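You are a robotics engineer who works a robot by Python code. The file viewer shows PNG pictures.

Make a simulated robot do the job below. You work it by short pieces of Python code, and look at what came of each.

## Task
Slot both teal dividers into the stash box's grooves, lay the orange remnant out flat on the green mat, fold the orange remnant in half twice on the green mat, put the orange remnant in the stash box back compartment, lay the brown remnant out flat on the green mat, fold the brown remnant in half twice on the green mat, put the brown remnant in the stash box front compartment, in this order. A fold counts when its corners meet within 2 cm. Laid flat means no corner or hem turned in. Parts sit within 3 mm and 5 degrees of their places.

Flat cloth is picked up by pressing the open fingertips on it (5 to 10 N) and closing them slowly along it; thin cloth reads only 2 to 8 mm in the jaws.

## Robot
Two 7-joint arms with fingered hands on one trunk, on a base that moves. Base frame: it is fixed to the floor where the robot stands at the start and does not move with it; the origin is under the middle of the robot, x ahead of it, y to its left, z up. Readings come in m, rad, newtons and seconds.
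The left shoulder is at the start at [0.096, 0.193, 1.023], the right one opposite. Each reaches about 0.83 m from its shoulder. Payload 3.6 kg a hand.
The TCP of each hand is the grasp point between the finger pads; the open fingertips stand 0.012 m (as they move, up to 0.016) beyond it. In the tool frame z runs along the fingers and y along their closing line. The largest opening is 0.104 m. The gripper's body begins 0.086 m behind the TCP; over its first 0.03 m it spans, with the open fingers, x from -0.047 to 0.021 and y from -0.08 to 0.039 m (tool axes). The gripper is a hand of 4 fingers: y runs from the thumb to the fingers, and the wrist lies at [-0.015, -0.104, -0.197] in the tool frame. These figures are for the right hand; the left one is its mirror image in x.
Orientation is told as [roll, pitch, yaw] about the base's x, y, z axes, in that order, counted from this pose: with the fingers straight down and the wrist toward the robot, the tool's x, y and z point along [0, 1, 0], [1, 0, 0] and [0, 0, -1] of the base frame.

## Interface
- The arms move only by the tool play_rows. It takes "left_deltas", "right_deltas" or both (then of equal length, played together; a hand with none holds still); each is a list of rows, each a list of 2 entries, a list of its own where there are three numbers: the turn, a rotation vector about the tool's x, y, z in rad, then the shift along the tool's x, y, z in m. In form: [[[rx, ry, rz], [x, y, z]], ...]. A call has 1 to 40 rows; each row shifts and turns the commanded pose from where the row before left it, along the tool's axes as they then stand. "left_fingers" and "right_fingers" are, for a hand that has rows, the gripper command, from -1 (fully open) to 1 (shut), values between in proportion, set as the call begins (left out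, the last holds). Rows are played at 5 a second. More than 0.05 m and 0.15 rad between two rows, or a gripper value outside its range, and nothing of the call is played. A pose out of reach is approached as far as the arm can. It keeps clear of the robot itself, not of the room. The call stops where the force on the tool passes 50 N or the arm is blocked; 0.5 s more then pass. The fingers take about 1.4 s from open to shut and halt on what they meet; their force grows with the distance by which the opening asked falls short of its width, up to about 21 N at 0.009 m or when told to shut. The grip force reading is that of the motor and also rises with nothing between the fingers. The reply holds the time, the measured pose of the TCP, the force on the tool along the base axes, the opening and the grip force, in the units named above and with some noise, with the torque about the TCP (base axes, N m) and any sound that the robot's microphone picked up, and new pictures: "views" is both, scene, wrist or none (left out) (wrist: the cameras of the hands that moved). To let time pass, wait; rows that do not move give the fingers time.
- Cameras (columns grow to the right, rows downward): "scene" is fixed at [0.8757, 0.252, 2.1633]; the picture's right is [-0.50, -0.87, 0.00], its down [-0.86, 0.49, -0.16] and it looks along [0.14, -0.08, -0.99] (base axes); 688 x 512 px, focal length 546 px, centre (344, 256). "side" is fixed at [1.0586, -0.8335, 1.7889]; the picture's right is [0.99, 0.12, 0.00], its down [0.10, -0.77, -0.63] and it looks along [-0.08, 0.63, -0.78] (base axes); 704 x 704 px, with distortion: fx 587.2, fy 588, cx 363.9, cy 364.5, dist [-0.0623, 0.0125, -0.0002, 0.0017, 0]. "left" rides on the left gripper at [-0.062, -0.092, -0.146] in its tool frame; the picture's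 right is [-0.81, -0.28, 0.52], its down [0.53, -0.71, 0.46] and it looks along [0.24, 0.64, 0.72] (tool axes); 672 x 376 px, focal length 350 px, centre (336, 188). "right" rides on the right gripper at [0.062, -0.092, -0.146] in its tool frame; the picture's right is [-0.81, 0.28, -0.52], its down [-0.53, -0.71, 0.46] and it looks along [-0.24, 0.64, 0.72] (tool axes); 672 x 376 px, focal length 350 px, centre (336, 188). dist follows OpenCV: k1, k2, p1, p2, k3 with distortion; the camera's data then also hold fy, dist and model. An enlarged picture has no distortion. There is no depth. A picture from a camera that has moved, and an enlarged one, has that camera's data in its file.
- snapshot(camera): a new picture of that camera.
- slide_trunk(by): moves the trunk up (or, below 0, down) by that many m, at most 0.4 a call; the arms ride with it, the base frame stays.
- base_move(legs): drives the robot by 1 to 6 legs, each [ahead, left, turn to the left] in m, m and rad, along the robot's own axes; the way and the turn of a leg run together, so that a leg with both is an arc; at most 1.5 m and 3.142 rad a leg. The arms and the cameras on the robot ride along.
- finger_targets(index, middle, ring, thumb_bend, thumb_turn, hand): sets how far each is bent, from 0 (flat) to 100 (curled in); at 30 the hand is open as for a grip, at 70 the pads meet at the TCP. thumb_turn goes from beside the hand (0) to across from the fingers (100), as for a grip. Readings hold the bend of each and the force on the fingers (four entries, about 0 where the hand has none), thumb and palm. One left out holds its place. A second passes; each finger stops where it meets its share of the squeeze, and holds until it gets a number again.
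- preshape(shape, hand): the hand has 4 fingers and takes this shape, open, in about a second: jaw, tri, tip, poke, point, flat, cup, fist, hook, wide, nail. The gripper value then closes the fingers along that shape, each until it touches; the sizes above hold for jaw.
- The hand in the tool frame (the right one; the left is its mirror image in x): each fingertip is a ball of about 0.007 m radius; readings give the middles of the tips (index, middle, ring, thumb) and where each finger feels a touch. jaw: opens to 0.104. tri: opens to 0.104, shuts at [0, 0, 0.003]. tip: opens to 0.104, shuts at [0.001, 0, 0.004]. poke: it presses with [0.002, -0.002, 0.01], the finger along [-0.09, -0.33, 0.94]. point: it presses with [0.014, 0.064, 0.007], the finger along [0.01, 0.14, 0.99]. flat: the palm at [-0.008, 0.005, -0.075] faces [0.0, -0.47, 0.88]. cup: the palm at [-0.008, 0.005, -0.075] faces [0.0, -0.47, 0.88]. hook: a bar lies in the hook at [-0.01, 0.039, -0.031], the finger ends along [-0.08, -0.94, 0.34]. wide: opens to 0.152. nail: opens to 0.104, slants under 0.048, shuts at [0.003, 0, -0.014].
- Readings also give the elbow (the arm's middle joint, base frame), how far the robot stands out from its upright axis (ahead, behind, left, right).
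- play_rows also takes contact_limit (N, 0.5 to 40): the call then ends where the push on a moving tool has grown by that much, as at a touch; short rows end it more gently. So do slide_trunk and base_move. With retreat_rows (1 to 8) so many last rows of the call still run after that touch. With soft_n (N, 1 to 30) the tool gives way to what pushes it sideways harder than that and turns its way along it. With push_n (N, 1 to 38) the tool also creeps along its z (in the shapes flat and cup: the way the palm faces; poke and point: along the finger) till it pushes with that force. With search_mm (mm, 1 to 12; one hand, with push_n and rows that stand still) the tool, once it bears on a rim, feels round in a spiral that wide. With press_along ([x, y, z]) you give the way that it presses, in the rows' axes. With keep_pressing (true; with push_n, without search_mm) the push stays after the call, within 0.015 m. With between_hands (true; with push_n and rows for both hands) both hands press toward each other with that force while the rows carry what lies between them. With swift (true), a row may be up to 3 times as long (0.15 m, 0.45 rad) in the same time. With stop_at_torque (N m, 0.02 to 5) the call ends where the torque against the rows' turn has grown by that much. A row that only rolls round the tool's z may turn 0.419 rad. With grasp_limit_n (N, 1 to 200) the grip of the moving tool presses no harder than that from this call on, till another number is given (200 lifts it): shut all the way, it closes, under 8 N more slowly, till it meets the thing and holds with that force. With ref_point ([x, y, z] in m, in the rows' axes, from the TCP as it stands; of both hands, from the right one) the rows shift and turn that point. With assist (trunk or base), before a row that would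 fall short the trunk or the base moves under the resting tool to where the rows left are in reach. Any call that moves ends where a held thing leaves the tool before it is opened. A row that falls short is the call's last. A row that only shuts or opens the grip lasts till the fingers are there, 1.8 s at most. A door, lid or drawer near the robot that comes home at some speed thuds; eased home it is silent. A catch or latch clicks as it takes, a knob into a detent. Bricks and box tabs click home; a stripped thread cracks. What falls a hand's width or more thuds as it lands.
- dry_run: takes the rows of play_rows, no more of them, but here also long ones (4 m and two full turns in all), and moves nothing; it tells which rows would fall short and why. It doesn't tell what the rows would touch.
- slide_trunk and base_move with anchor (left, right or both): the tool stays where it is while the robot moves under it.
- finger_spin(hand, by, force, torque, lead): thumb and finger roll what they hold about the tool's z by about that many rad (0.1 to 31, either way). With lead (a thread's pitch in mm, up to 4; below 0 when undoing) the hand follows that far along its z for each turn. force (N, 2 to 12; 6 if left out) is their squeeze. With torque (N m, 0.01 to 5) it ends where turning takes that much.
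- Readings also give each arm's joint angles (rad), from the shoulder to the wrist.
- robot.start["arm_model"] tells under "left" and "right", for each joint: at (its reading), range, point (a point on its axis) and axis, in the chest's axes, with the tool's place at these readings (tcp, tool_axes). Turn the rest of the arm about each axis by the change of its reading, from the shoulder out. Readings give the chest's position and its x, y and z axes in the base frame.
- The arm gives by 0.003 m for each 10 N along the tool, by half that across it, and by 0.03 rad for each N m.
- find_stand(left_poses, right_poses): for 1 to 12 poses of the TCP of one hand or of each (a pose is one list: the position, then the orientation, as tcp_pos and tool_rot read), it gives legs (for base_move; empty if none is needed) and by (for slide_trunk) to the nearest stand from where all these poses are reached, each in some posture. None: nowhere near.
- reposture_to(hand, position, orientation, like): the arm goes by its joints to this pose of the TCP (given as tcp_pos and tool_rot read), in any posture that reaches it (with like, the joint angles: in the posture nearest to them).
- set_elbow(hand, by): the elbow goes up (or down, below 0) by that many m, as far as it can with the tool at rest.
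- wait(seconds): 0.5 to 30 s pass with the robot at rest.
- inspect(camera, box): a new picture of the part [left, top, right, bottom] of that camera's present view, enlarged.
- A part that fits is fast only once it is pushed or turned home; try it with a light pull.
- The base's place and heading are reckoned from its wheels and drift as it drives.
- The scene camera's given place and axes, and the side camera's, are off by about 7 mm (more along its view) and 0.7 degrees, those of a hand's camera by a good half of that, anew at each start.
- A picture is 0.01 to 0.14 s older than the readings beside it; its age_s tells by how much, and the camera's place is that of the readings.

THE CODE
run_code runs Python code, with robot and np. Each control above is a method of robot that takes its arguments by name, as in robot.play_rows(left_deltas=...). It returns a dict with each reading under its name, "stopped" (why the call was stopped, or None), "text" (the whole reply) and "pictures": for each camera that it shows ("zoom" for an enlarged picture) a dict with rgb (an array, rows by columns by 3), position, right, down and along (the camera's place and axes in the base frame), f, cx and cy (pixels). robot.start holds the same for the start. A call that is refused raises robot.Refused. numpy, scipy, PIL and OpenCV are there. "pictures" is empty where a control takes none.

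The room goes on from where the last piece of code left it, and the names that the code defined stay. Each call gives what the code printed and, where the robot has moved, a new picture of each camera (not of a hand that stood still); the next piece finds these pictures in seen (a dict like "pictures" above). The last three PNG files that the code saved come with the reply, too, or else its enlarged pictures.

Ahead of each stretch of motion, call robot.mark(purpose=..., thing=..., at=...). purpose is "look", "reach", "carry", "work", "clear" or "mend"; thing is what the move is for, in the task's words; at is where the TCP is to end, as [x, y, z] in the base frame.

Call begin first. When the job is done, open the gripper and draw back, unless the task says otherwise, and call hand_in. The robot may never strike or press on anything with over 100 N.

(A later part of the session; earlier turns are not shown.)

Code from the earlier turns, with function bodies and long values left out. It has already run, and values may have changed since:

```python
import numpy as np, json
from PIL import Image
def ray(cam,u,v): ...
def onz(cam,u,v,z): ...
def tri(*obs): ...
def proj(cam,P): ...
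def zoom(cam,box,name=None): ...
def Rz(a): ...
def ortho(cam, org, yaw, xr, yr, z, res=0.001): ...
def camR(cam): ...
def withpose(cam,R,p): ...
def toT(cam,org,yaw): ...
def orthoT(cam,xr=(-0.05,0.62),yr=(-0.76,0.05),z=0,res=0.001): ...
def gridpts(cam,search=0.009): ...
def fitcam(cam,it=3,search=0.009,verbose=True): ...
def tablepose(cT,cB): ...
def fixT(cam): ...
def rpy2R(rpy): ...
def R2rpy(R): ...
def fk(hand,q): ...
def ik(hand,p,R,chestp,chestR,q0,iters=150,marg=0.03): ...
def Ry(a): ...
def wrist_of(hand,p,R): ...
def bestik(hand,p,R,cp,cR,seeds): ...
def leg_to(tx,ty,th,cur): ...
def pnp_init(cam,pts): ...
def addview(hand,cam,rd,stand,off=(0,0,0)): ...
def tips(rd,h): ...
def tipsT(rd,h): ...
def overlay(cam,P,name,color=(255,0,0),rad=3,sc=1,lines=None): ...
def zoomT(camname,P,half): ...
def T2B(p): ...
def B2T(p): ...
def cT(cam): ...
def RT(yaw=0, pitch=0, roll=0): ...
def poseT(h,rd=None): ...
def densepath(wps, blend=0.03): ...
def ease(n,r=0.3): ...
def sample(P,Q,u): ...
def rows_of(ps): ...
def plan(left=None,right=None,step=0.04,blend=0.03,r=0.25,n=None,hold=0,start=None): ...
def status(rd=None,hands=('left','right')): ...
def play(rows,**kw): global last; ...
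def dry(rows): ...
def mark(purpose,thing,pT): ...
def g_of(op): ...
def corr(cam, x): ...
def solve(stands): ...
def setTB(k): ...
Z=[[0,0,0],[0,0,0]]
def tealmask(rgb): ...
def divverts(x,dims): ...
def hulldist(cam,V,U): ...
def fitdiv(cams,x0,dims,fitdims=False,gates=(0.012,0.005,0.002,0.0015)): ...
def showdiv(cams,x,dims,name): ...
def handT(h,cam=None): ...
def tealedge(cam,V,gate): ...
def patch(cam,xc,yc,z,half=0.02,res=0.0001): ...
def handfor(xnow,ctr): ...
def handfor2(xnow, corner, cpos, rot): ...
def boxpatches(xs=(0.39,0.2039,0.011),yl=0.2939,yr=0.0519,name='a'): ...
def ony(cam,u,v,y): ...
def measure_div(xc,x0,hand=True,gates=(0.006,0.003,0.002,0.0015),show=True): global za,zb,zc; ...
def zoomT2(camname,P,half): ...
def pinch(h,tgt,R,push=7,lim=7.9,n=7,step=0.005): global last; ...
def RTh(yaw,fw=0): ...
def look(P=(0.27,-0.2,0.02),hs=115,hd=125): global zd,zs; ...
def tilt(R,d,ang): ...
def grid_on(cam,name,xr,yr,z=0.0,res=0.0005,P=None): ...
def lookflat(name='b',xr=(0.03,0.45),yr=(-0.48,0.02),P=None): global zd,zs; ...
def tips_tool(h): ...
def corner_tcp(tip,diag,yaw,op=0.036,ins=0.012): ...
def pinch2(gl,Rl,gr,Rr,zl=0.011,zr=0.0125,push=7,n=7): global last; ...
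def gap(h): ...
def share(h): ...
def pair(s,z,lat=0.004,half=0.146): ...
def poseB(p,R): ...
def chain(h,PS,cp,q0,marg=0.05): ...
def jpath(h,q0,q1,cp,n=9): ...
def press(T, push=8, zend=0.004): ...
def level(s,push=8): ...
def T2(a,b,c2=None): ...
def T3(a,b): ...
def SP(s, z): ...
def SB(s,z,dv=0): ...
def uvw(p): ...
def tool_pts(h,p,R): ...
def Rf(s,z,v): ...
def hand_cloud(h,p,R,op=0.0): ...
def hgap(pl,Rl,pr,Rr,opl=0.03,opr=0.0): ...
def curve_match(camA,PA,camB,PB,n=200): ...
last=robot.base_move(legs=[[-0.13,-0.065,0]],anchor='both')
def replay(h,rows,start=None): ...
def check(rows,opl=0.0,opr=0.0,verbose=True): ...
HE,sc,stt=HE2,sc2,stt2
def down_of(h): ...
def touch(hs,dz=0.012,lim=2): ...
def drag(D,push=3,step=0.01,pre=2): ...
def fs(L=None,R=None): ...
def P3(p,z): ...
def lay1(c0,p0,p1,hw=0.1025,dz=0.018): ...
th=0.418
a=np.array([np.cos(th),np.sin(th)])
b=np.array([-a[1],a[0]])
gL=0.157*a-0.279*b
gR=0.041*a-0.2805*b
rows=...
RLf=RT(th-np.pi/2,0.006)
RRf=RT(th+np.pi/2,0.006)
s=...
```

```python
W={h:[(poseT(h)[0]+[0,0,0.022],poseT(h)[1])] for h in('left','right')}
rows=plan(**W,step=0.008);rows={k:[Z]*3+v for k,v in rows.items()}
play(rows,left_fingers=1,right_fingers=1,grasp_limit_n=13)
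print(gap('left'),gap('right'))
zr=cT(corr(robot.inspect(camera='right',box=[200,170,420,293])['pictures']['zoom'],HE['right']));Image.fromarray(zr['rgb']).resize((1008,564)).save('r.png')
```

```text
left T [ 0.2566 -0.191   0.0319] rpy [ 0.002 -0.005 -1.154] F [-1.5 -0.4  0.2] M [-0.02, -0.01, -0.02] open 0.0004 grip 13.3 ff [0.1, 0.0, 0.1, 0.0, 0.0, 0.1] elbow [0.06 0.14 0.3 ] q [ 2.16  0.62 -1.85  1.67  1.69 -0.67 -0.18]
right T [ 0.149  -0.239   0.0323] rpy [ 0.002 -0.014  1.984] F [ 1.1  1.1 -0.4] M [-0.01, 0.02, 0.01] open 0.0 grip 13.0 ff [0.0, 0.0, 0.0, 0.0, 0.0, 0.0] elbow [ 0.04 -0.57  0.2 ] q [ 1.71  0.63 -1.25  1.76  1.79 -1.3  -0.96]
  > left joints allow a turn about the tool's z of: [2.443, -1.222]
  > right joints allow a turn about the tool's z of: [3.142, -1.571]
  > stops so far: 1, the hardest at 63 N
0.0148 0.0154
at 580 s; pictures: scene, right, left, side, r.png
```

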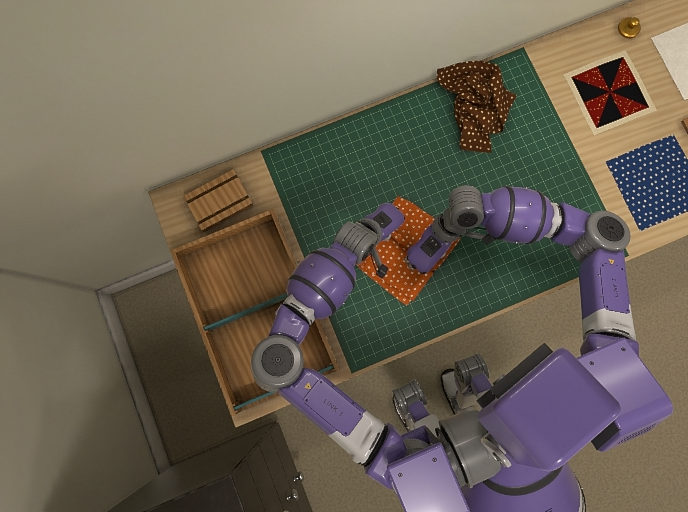

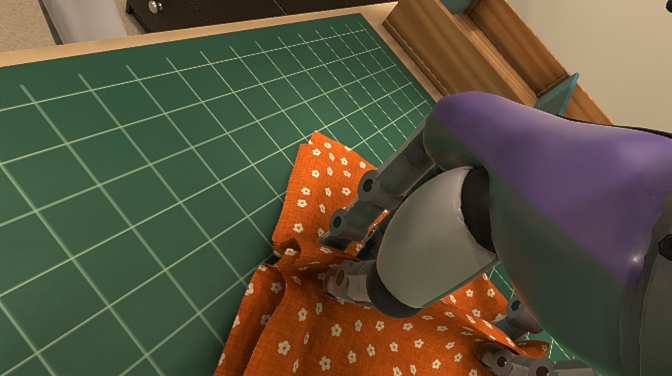

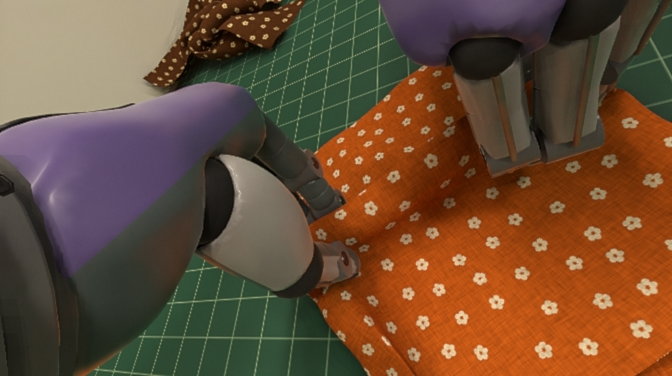

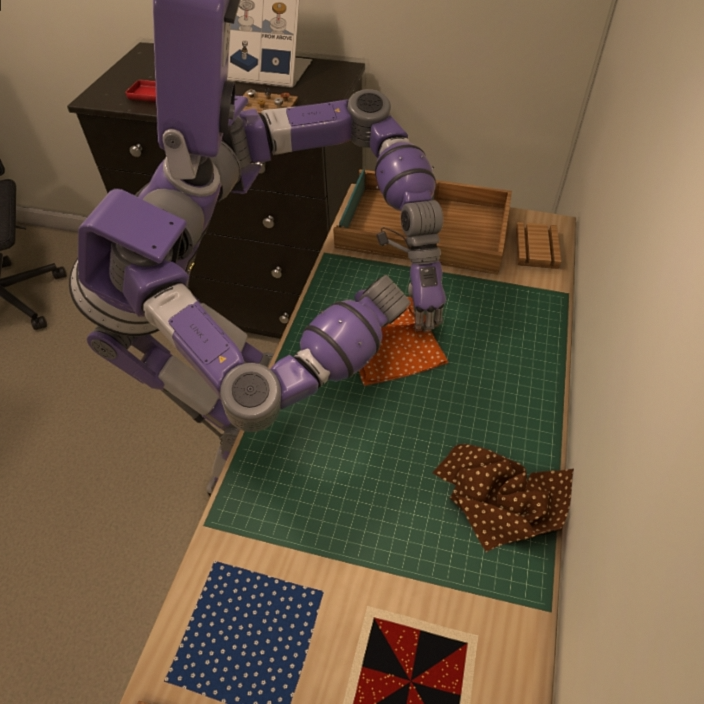

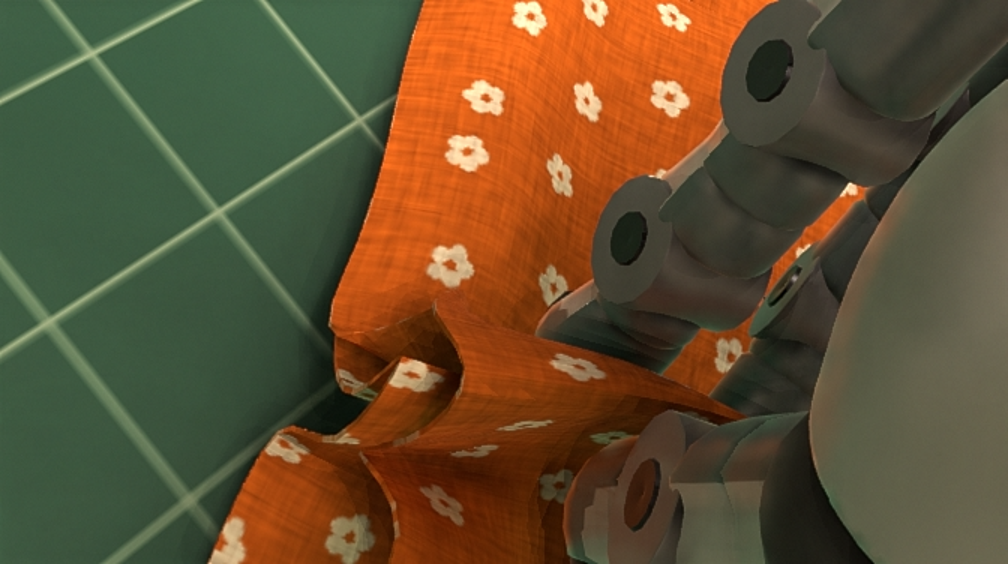

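```python
zs=zoomT('scene',(0.125,-0.25,0.02),28);Image.fromarray(zs['rgb']).resize((1032,768)).save('s.png')
lookflat('b',(0.0,0.42),(-0.45,-0.02))
```

```text
at 580 s; pictures: s.png, b.png, a.png
```

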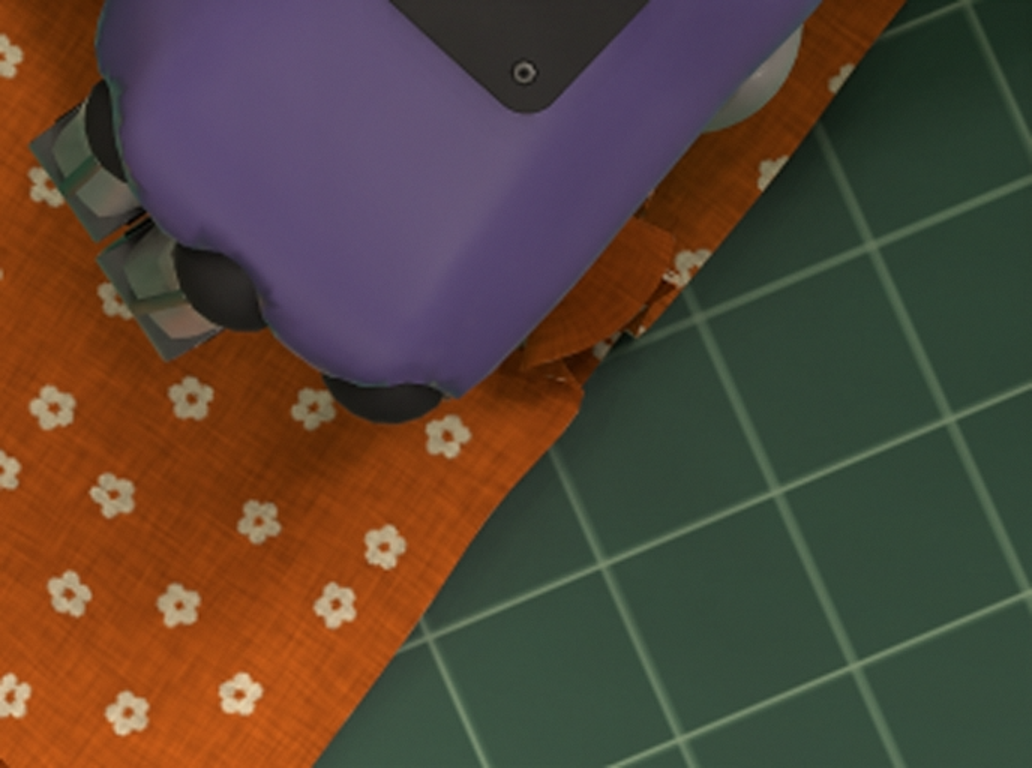

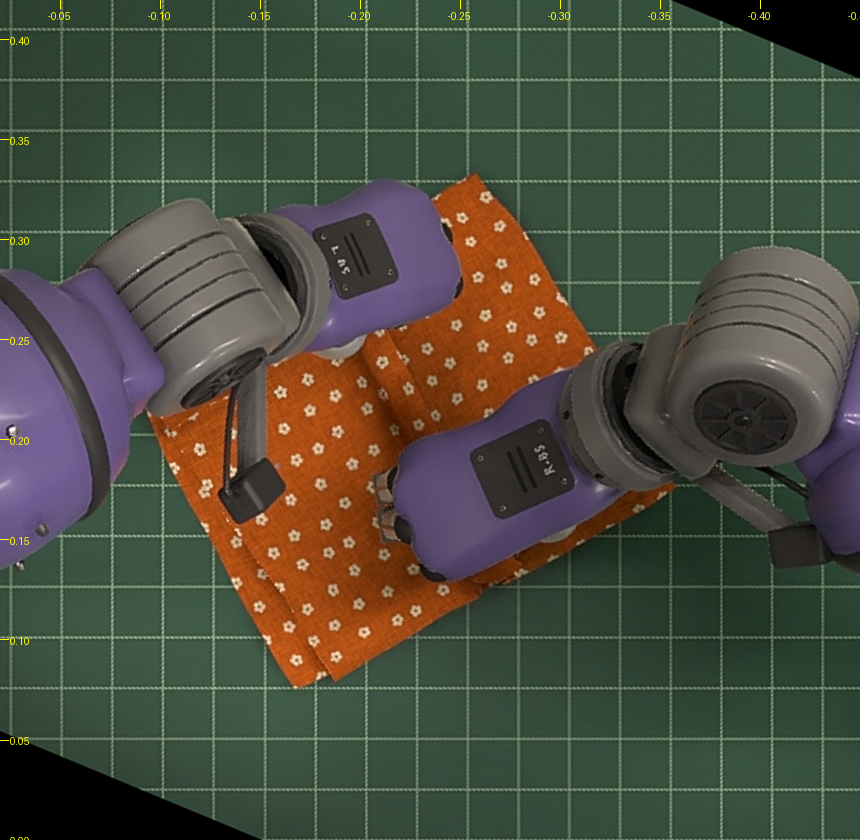

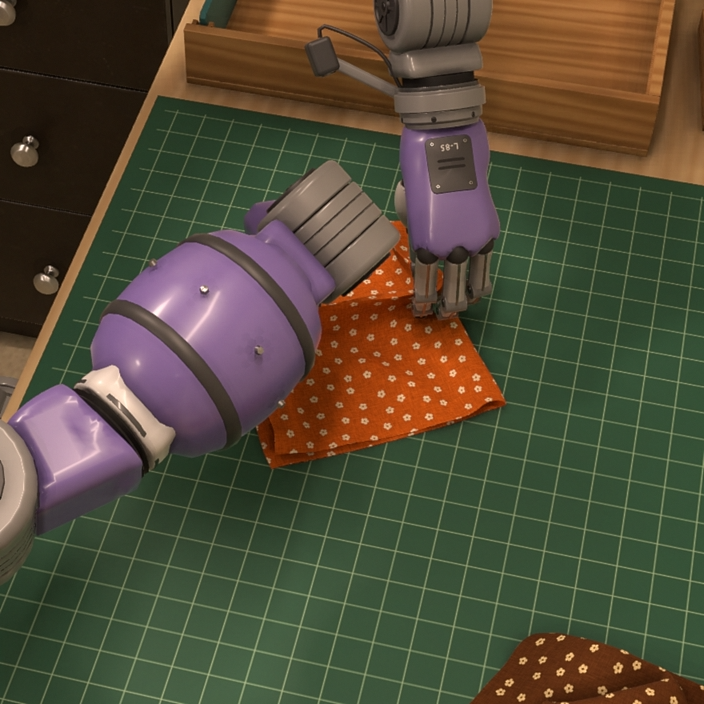

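```python
pl,Rl=poseT('left');pr,Rr=poseT('right')
gl2=pl[:2]-0.0015*a;gr2=pr[:2]+0.0015*a
rows=plan(left=[(P3(gl2-0.005*b,0.10),Rl),(P3(gl2-0.06*b,0.13),Rl)],right=[(P3(gr2-0.005*b,0.10),Rr),(P3(gr2-0.06*b,0.13),Rr)],step=0.018,blend=0.025)
if check(rows):
    mark('work','orange remnant',P3(gl2-0.06*b,0.13))
    play(rows);print(gap('left'),gap('right'))
    zd=zoomT('side',(0.22,-0.27,0.06),70);Image.fromarray(zd['rgb']).save('a.png')
    zs=zoomT('scene',(0.2,-0.28,0.05),70);Image.fromarray(zs['rgb']).resize((1032,768)).save('s.png')
```

```text
rows 9 min gap 0.046 at 3 dist [0.115 0.118] | every row is in reach
left T [ 0.2793 -0.245   0.129 ] rpy [ 0.002 -0.003 -1.154] F [ 0.3  0.5 -0.2] M [-0.01, 0.0, 0.0] open 0.0004 grip 13.4 ff [0.1, 0.0, 0.1, 0.1, 0.1, 0.0] elbow [0.08 0.09 0.35] q [ 2.29  0.46 -1.75  1.52  1.83 -0.84 -0.16]
right T [ 0.1761 -0.2927  0.1308] rpy [ 0.003 -0.014  1.984] F [-0.2  0.3  0.1] M [0.01, -0.01, -0.03] open 0.0 grip 13.0 ff [0.1, 0.0, 0.0, 0.0, 0.0, 0.1] elbow [ 0.04 -0.59  0.25] q [ 1.86  0.7  -1.13  1.69  1.97 -1.51 -0.99]
  > left joints allow a turn about the tool's z of: [1.222, -1.222]
  > right joints allow a turn about the tool's z of: [3.142, -1.571]
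  > stops so far: 1, the hardest at 63 N
0.0148 0.0154
at 583 s; pictures: scene, right, left, side, a.png, s.png
```

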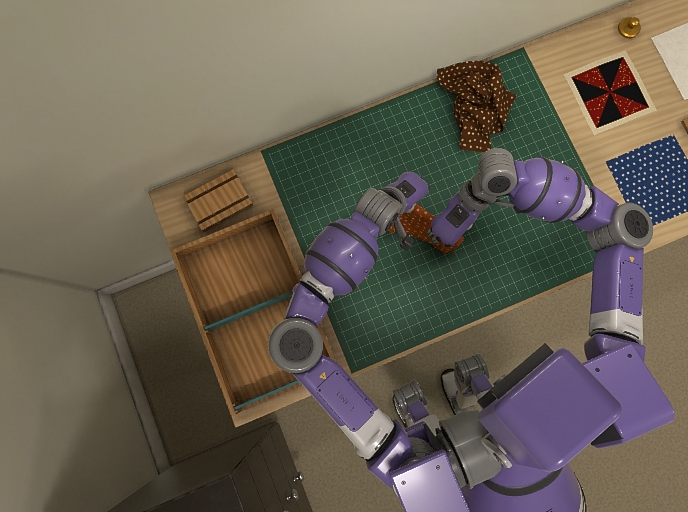

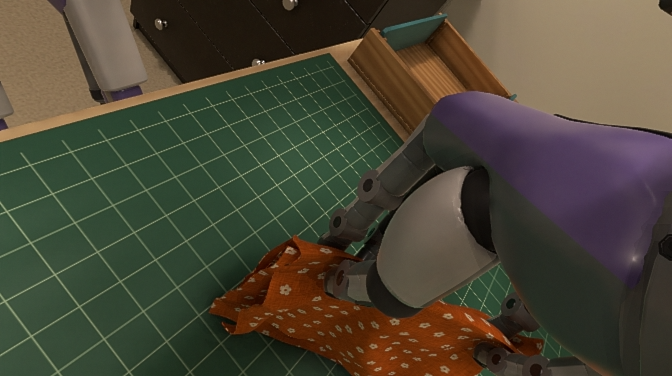

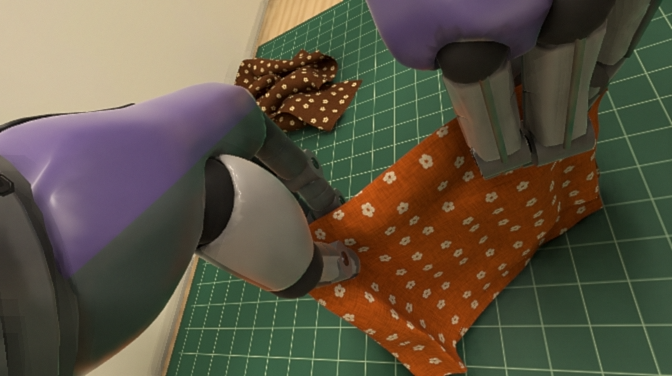

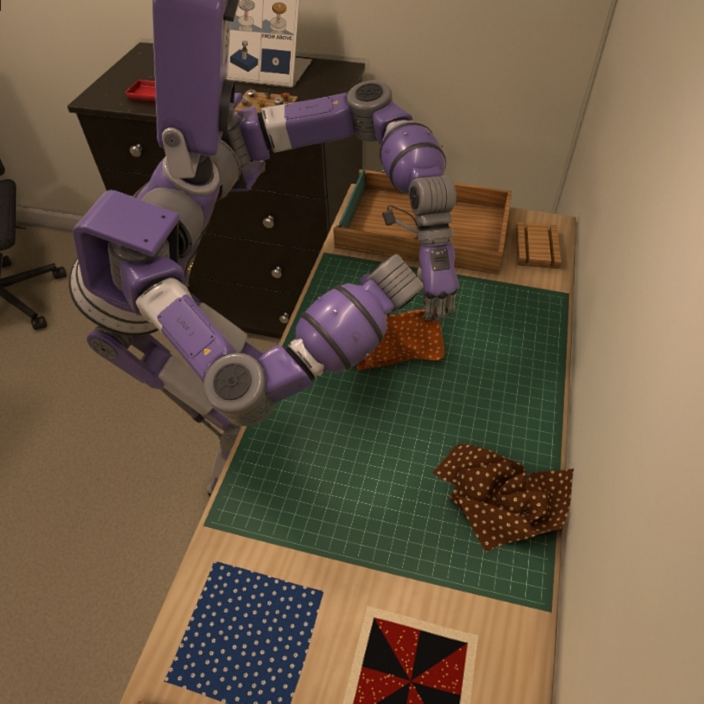

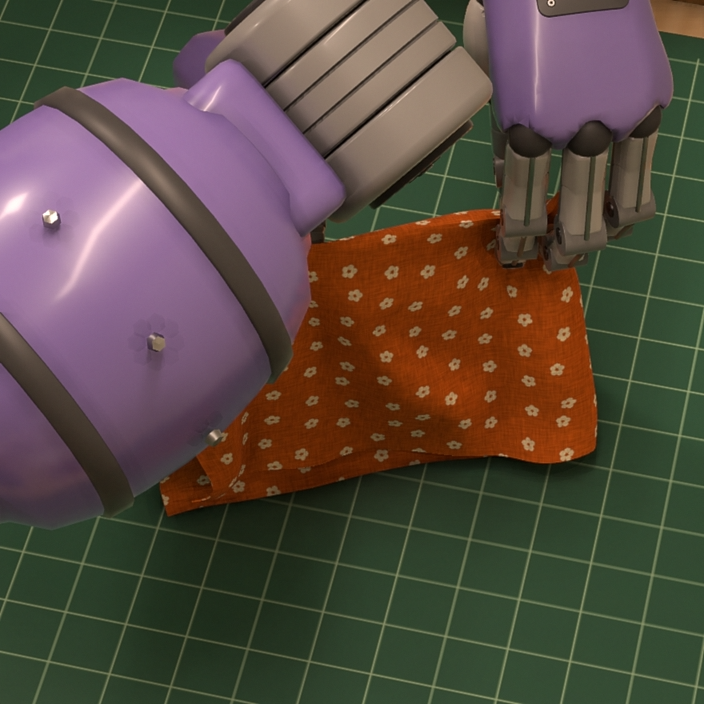

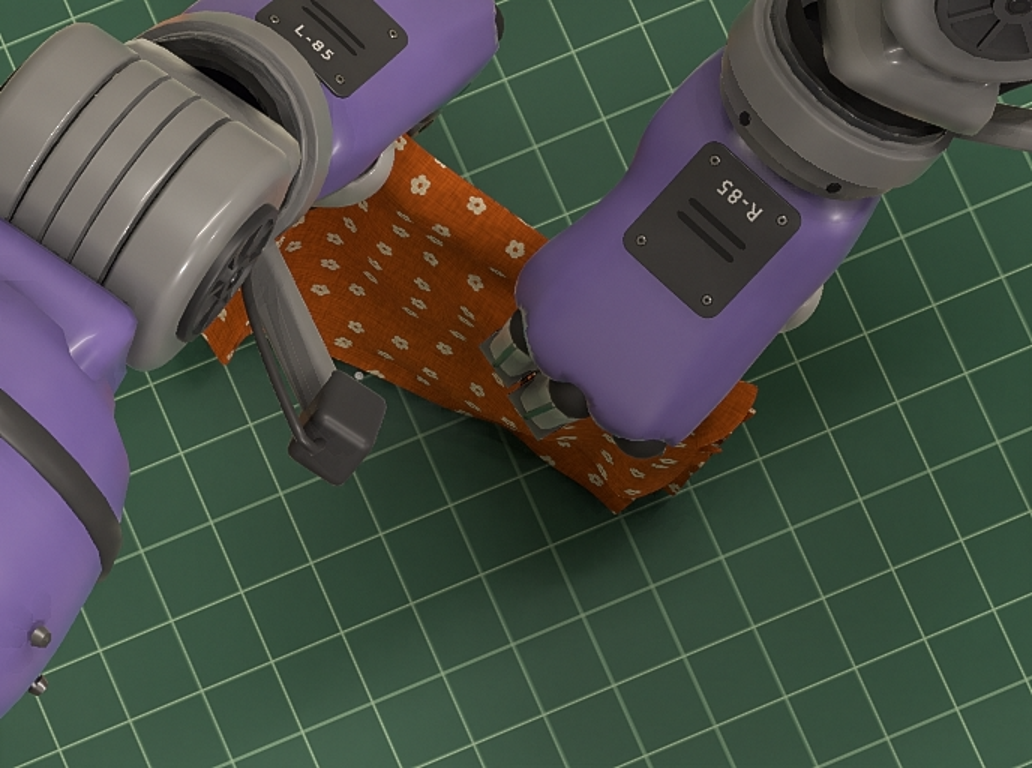

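```python
cl=handT('left');cr=handT('right');k=2/3
def ab(p): return np.round([p[:2]@a,p[:2]@b,p[2]],3)
print('grips',ab(poseT('left')[0]),ab(poseT('right')[0]))
for nm,o in [('far-left',((cl,465,372),(zs,228*k,362*k))),('near-left',((cl,604,207),(zs,617*k,512*k))),('near-right inner',((cr,228,335),(zd,168,515))),('near ?',((cr,208,310),(zs,617*k,512*k))),('near-right',((cr,228,335),(zs,715*k,455*k))),('nr2',((cr,208,310),(zd,168,515)))]:
    r=tri(*o);print(nm,ab(r[0]),r[1])
print([ab(onz(zd,596,448,z)) for z in(0.02,0.03,0.04)])
zr=cT(corr(robot.inspect(camera='right',box=[160,220,400,354])['pictures']['zoom'],HE['right']));Image.fromarray(zr['rgb']).resize((1008,564)).save('r.png')
```

```text
grips [ 0.156 -0.337  0.129] [ 0.042 -0.339  0.131]
far-left [ 0.143 -0.281  0.035] [0.0011, 0.0011]
near-left [ 0.017 -0.338  0.007] [0.0014, 0.0014]
near-right inner [ 0.015 -0.375  0.026] [0.008, 0.008]
near ? [ 0.014 -0.348 -0.033] [0.0028, 0.0028]
near-right [ 0.015 -0.372  0.033] [0.0079, 0.0079]
nr2 [ 0.009 -0.357 -0.001] [0.0015, 0.0015]
[array([ 0.189, -0.369,  0.02 ]), array([ 0.186, -0.377,  0.03 ]), array([ 0.183, -0.385,  0.04 ])]
at 583 s; pictures: r.png
```

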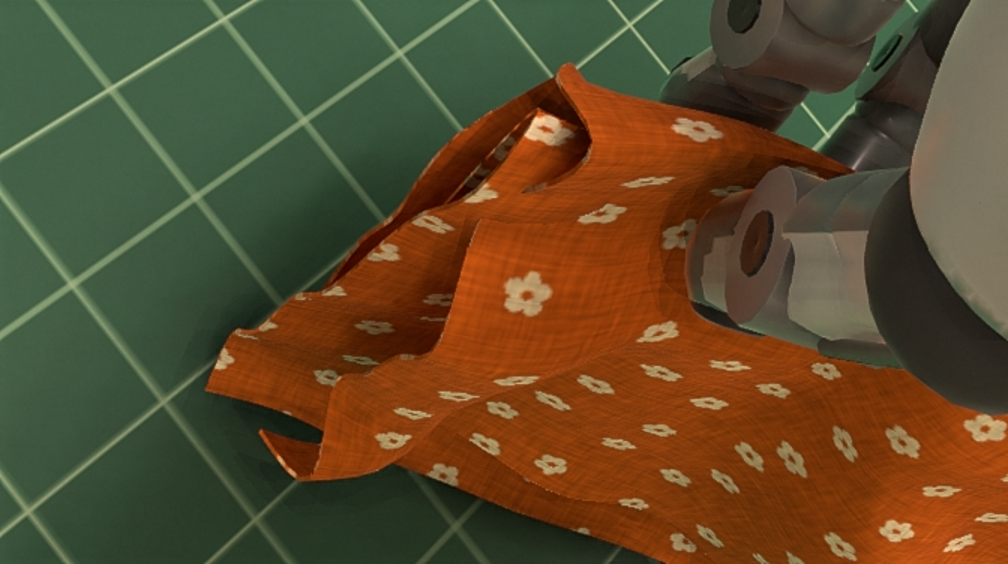

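```python
Pn=np.r_[0.015*a-0.355*b,0.02]
z2=zoomT('side',Pn,22);z3=zoomT('scene',Pn,26)
Image.fromarray(z2['rgb']).resize((900,900)).save('a.png');Image.fromarray(z3['rgb']).resize((1032,768)).save('s.png')
zl=cT(corr(robot.inspect(camera='left',box=[472,140,672,252])['pictures']['zoom'],HE['left']));Image.fromarray(zl['rgb']).resize((1008,564)).save('l.png')
```

```text
at 583 s; pictures: a.png, s.png, l.png
```

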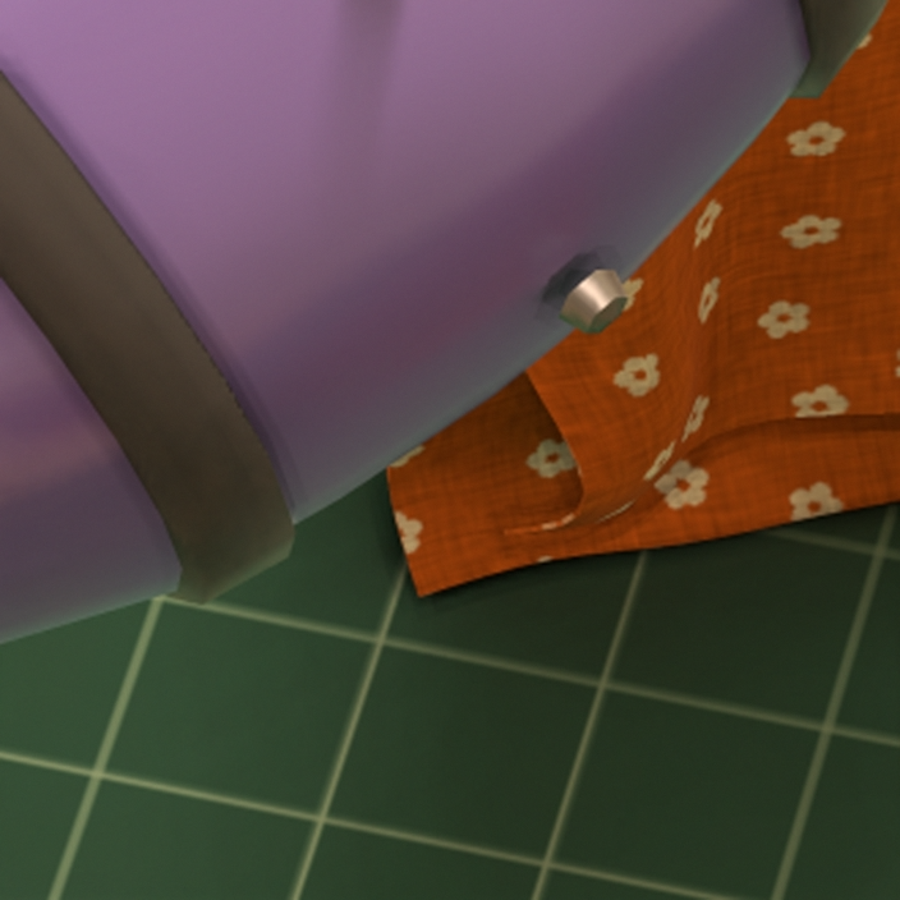

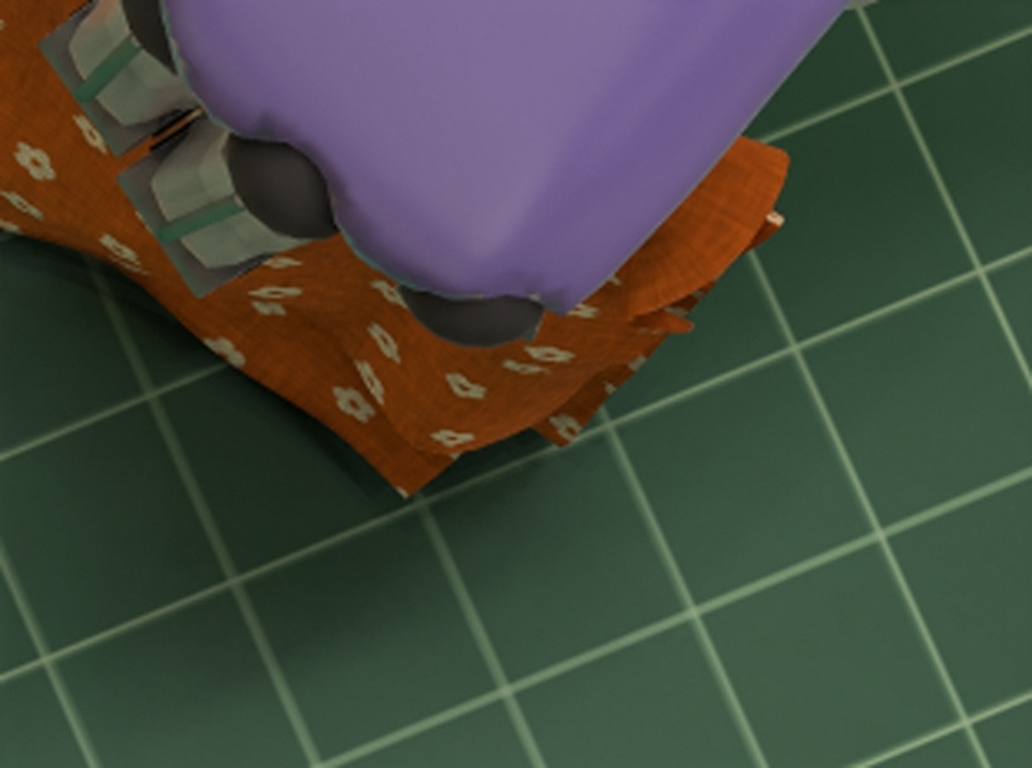

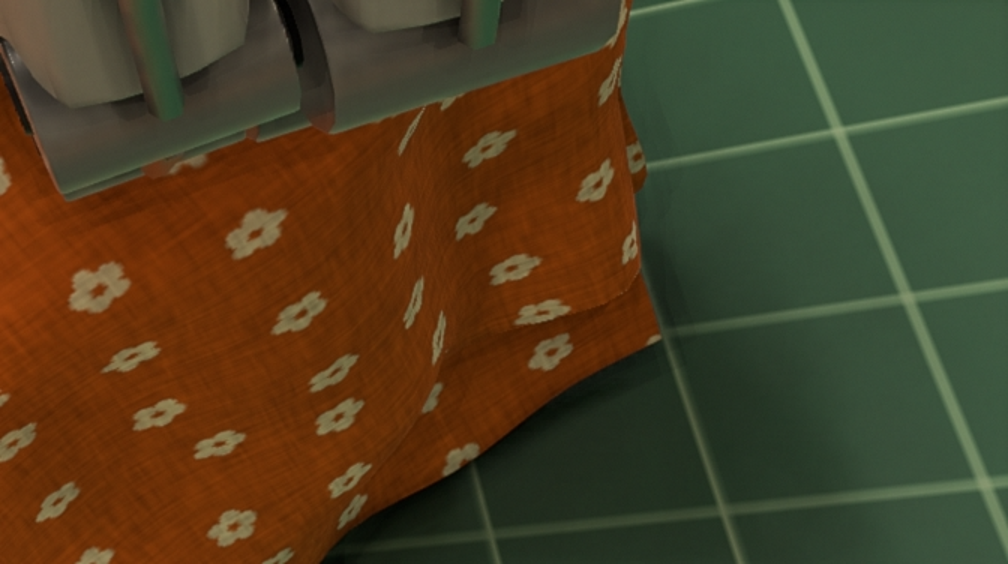

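```python
k=2/3;ks=704/900
for nm,o in [('IR',((zr,206*k,390*k),(z2,419*ks,597*ks),(z3,563*k,445*k))),('OR B',((zr,260*k,430*k),(z2,504*ks,531*ks))),('IL',((zl,661*k,343*k),(z3,410*k,497*k))),('OL',((zl,633*k,288*k),(z3,450*k,455*k))),
  ('outer loop top',((zr,567*k,65*k),(z3,632*k,316*k))),('inner loop top',((zr,538*k,108*k),(z3,692*k,328*k)))]:
    r=tri(*o);print(nm,ab(r[0]),r[1])
```

```text
IR [ 0.009 -0.358 -0.   ] [0.0003, 0.0013, 0.0014]
OR B [ 0.018 -0.366  0.019] [0.0007, 0.0007]
IL [ 0.017 -0.338  0.003] [0.0011, 0.0011]
OL [ 0.017 -0.343  0.011] [0.0012, 0.0012]
outer loop top [ 0.014 -0.342  0.122] [0.001, 0.001]
inner loop top [ 0.011 -0.348  0.12 ] [0.0017, 0.0017]
at 583 s; pictures: none, as the robot has not moved
```

```python
def AB(A,B,z): return np.r_[A*a+B*b,z]
aL,aR=0.146,0.034
def Lr(p): return RT(th-np.pi/2,p)
def Rr_(p): return RT(th+np.pi/2,p)
def lay2(b0):
    L=[(AB(aL+0.005,-0.30,0.145),Lr(-0.05)),(AB(aL,b0,0.135),Lr(-0.35)),(AB(aL,b0-0.02,0.098),Lr(-0.35)),(AB(aL,b0-0.05,0.086),Lr(-0.36)),(AB(aL,b0-0.12,0.028),Lr(-0.4)),(AB(aL,b0-0.138,0.021),Lr(-0.4))]
    R=[(AB(aR+0.005,-0.30,0.155),Rr_(0.05)),(AB(aR,b0,0.15),Rr_(0.35)),(AB(aR,b0-0.02,0.113),Rr_(0.35)),(AB(aR,b0-0.05,0.097),Rr_(0.36)),(AB(aR,b0-0.12,0.028),Rr_(0.4)),(AB(aR,b0-0.138,0.021),Rr_(0.4))]
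    return L,R
for b0 in(-0.17,-0.14):
    L,R=lay2(b0);check(plan(left=L,right=R,step=0.025,blend=0.015))
    E=b0-0.15
    print(fs([(AB(aL+0.004,E,0.015),RT(th-np.pi/2-0.35,0))],[(AB(aR-0.004,E,0.015),RT(th-np.pi/2+0.35,0))]))
```

```text
rows 19 min gap 0.043 at 13 dist [0.112 0.113] | every row is in reach
([], -0.1, 'legs: []\nby: -0.1')
rows 20 min gap 0.043 at 14 dist [0.112 0.113] | every row is in reach
([], 0.0, 'legs: []\nby: 0.0')
at 583 s; pictures: scene, side
```

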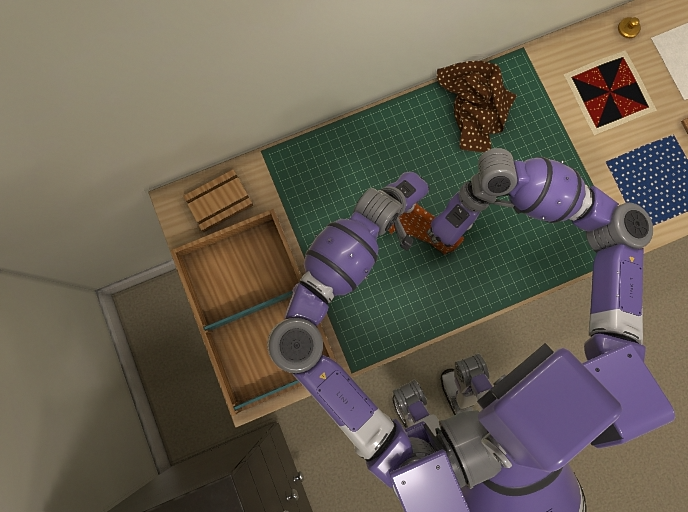

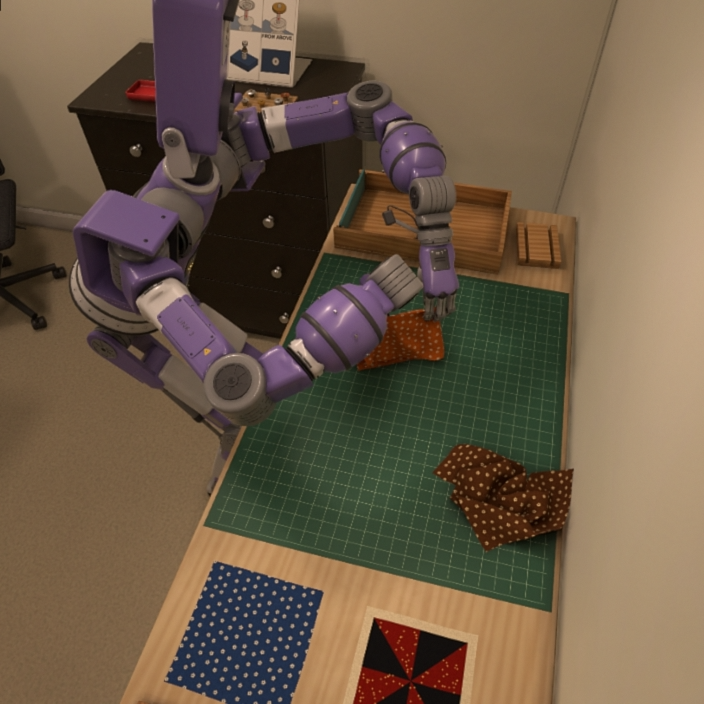

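```python
b0=-0.143;L,R=lay2(b0)
rows=plan(left=L[:4],right=R[:4],step=0.022,blend=0.012)
if check(rows):
    mark('work','orange remnant',L[-1][0])
    play(rows);print(gap('left'),gap('right'))
    zd=zoomT('side',AB(0.09,-0.17,0.04),70);Image.fromarray(zd['rgb']).save('a.png')
    zs=zoomT('scene',AB(0.09,-0.17,0.04),70);Image.fromarray(zs['rgb']).resize((1032,768)).save('s.png')
```

```text
rows 16 min gap 0.044 at 0 dist [0.112 0.113] | every row is in reach
left T [ 0.2124 -0.1181  0.0866] rpy [-0.004  0.357 -1.154] F [ 0.2 -0.2  1.5] M [0.0, -0.02, -0.02] open 0.0004 grip 12.6 ff [0.0, 0.0, 0.1, 0.1, 0.0, 0.0] elbow [0.05 0.14 0.36] q [ 2.38  0.65 -1.89  1.76  1.78 -1.09 -0.11]
right T [ 0.1095 -0.1622  0.0947] rpy [-0.002 -0.354  1.995] F [-0.2 -0.8 -0.4] M [-0.02, -0.03, 0.02] open 0.0 grip 13.2 ff [0.1, 0.0, 0.0, 0.0, 0.0, 0.0] elbow [ 0.04 -0.55  0.18] q [ 1.63  0.56 -1.12  1.82  1.97 -1.18 -0.93]
  > left joints allow a turn about the tool's z of: [1.92, -1.222]
  > right joints allow a turn about the tool's z of: [3.142, -1.571]
  > stops so far: 1, the hardest at 63 N
0.0148 0.0141
at 588 s; pictures: scene, right, left, side, a.png, s.png
```

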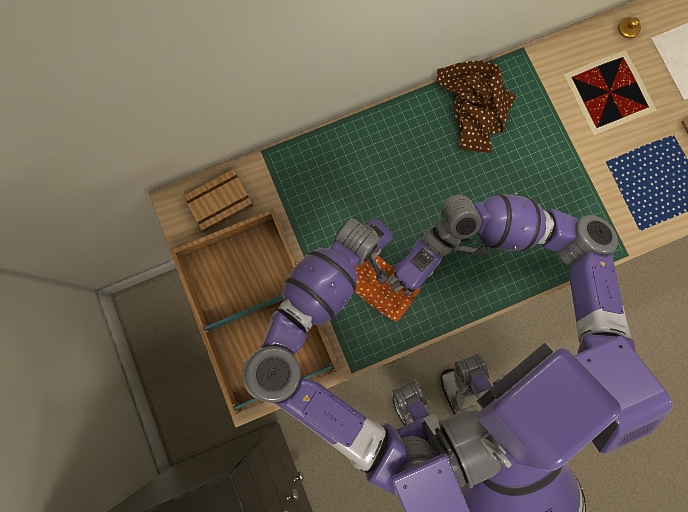

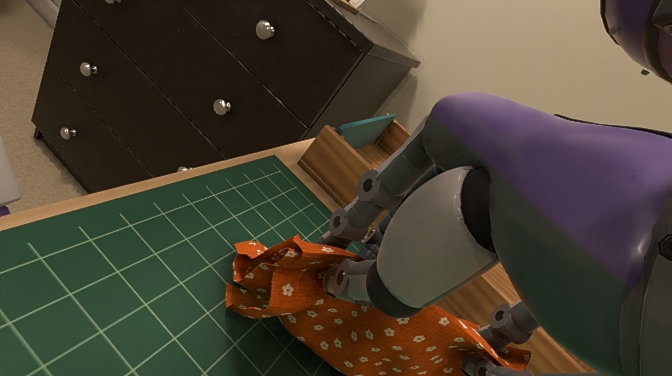

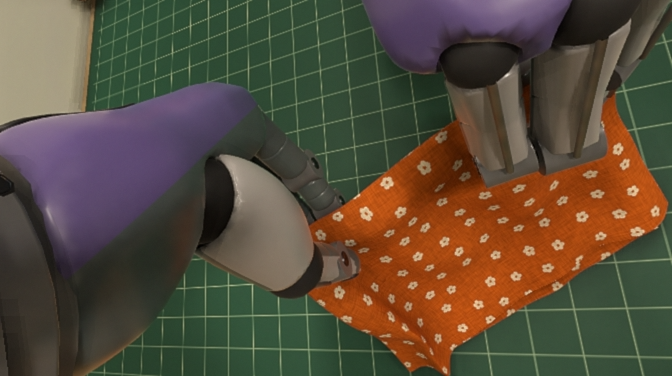

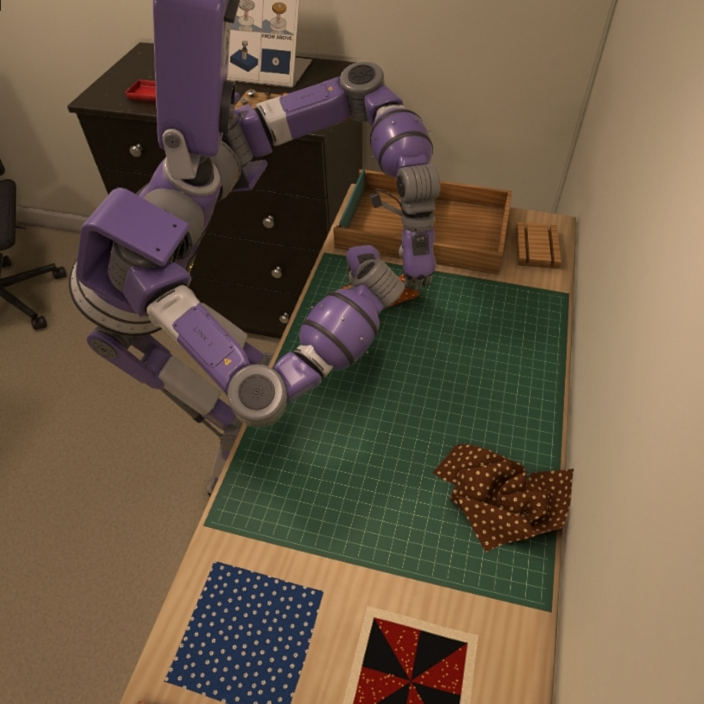

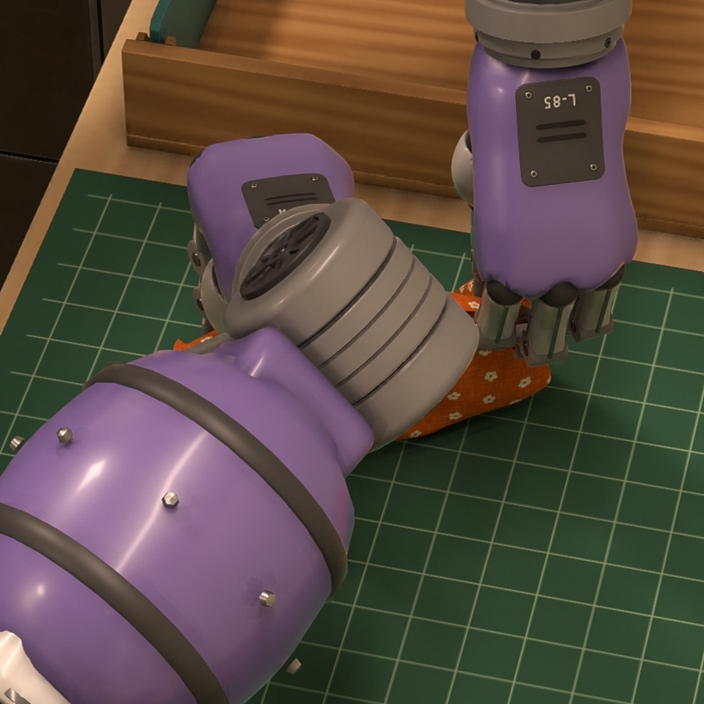

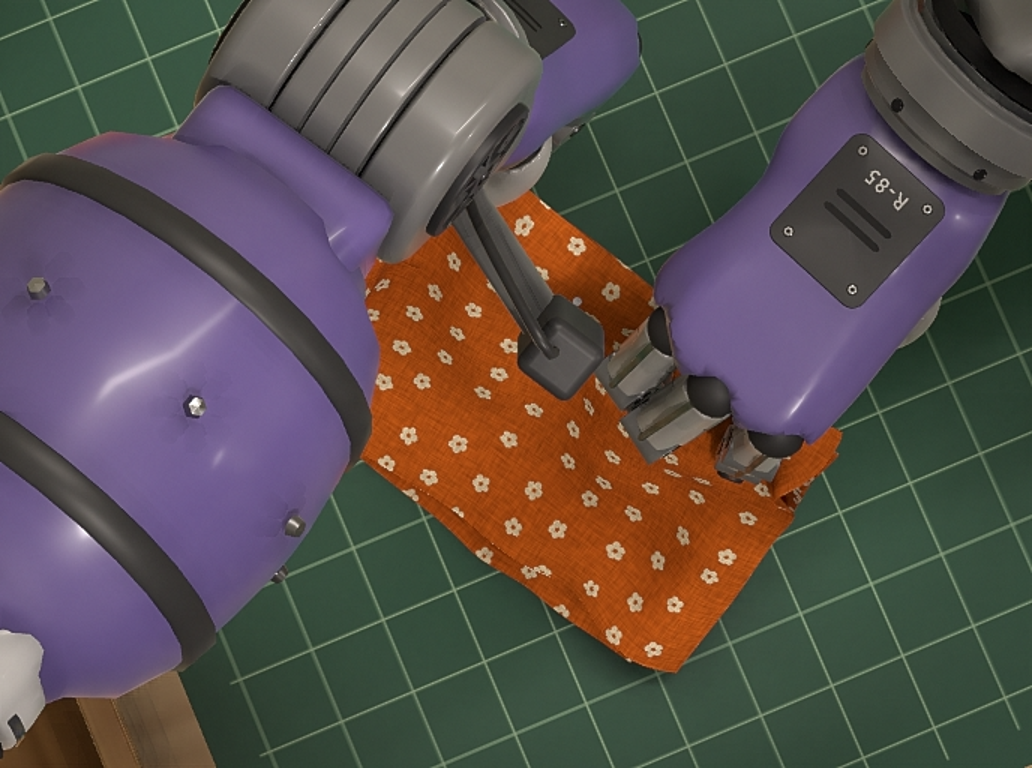

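```python
zr=cT(corr(robot.inspect(camera='right',box=[190,220,450,366])['pictures']['zoom'],HE['right']));Image.fromarray(zr['rgb']).resize((1008,564)).save('r.png')
z2=zoomT('side',AB(0.15,-0.19,0.02),25);Image.fromarray(z2['rgb']).resize((900,900)).save('a.png')
print([ab(onz(zd,550,385,z)) for z in(0.0,0.01,0.02,0.03)],[ab(onz(zd,400,440,z)) for z in(0.0,0.01,0.02,0.03)])
```

```text
[array([ 0.184, -0.164, -0.   ]), array([ 0.181, -0.173,  0.01 ]), array([ 0.178, -0.183,  0.02 ]), array([ 0.175, -0.193,  0.03 ])] [array([ 0.109, -0.186, -0.   ]), array([ 0.107, -0.196,  0.01 ]), array([ 0.105, -0.205,  0.02 ]), array([ 0.102, -0.215,  0.03 ])]
at 589 s; pictures: r.png, a.png
```

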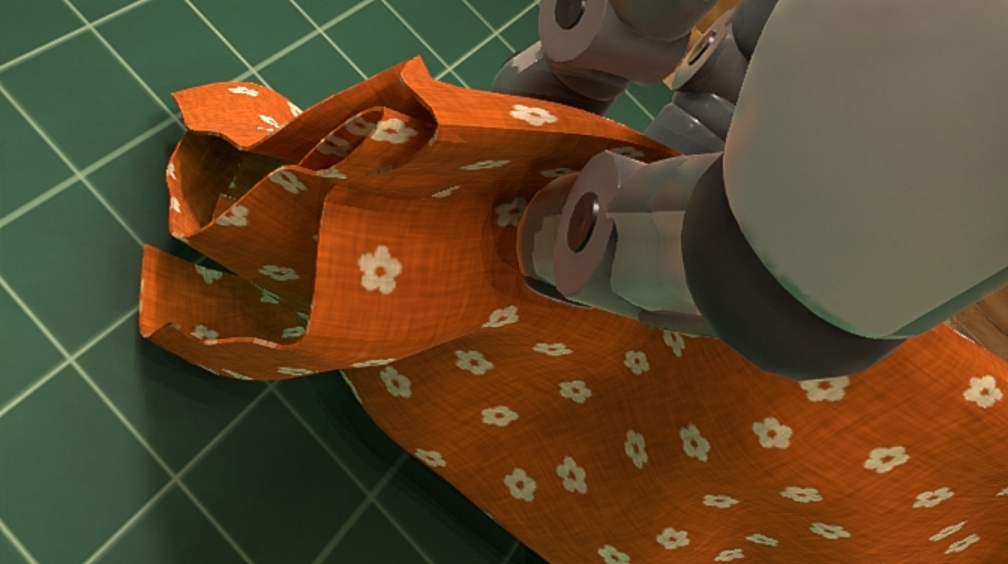

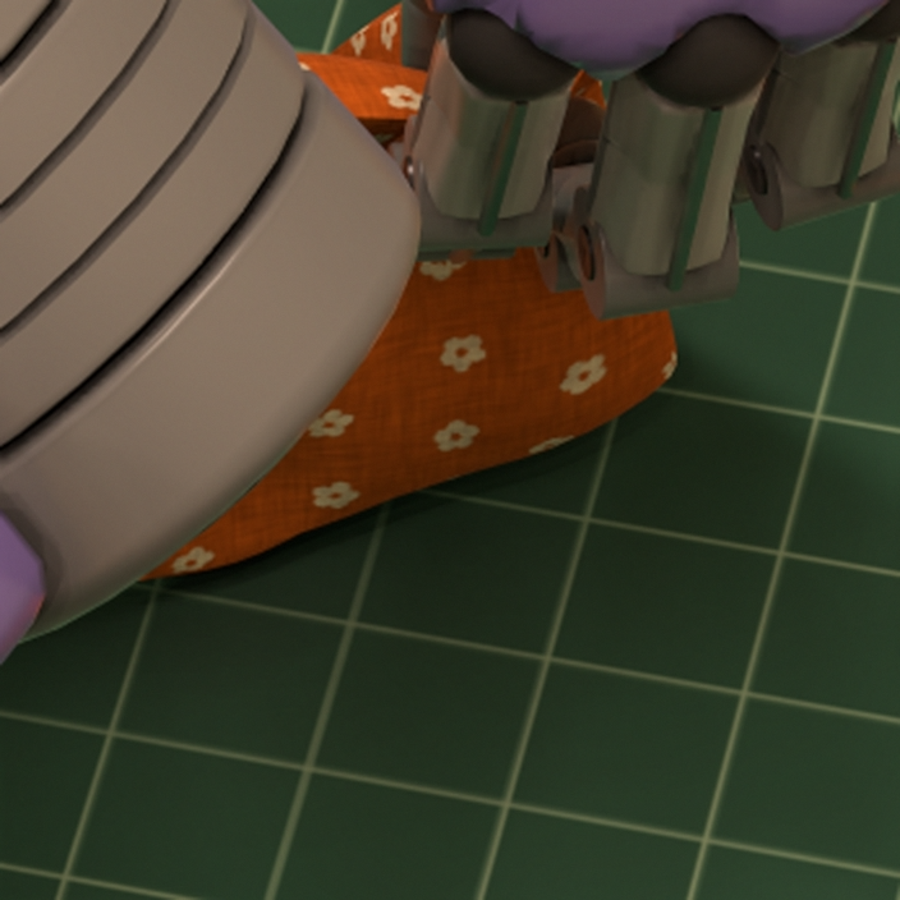

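```python
rows=plan(left=L[4:],right=R[4:],step=0.014,blend=0.012)
if check(rows):
    mark('work','orange remnant',L[-1][0])
    play(rows);print(gap('left'),gap('right'))
    lookflat('b',(0.0,0.38),(-0.36,0.02))
    zs=zoomT('scene',AB(0.06,-0.19,0.01),50);Image.fromarray(zs['rgb']).resize((1032,768)).save('s.png')
```

```text
rows 11 min gap 0.043 at 4 dist [0.112 0.112] | every row is in reach
left T [ 0.248  -0.1984  0.0185] rpy [ 0.007  0.4   -1.148] F [-0.4  0.9  0.1] M [0.03, -0.02, 0.01] open 0.0004 grip 13.2 ff [0.0, 0.0, 0.0, 0.1, 0.0, 0.0] elbow [0.1  0.06 0.32] q [ 2.23  0.34 -1.92  1.45  1.73 -1.03 -0.09]
right T [ 0.1453 -0.2429  0.0198] rpy [ 0.001 -0.408  1.986] F [ 0.7  0.4 -0.3] M [0.01, 0.02, -0.01] open 0.0 grip 13.1 ff [0.0, 0.1, 0.0, 0.0, 0.1, 0.0] elbow [ 0.01 -0.58  0.16] q [ 1.47  0.68 -1.07  1.62  2.08 -1.28 -1.31]
  > left joints allow a turn about the tool's z of: [1.047, -1.222]
  > right joints allow a turn about the tool's z of: [3.142, -1.571]
  > stops so far: 1, the hardest at 63 N
0.0154 0.0141
at 592 s; pictures: scene, right, left, side, b.png, a.png, s.png
```

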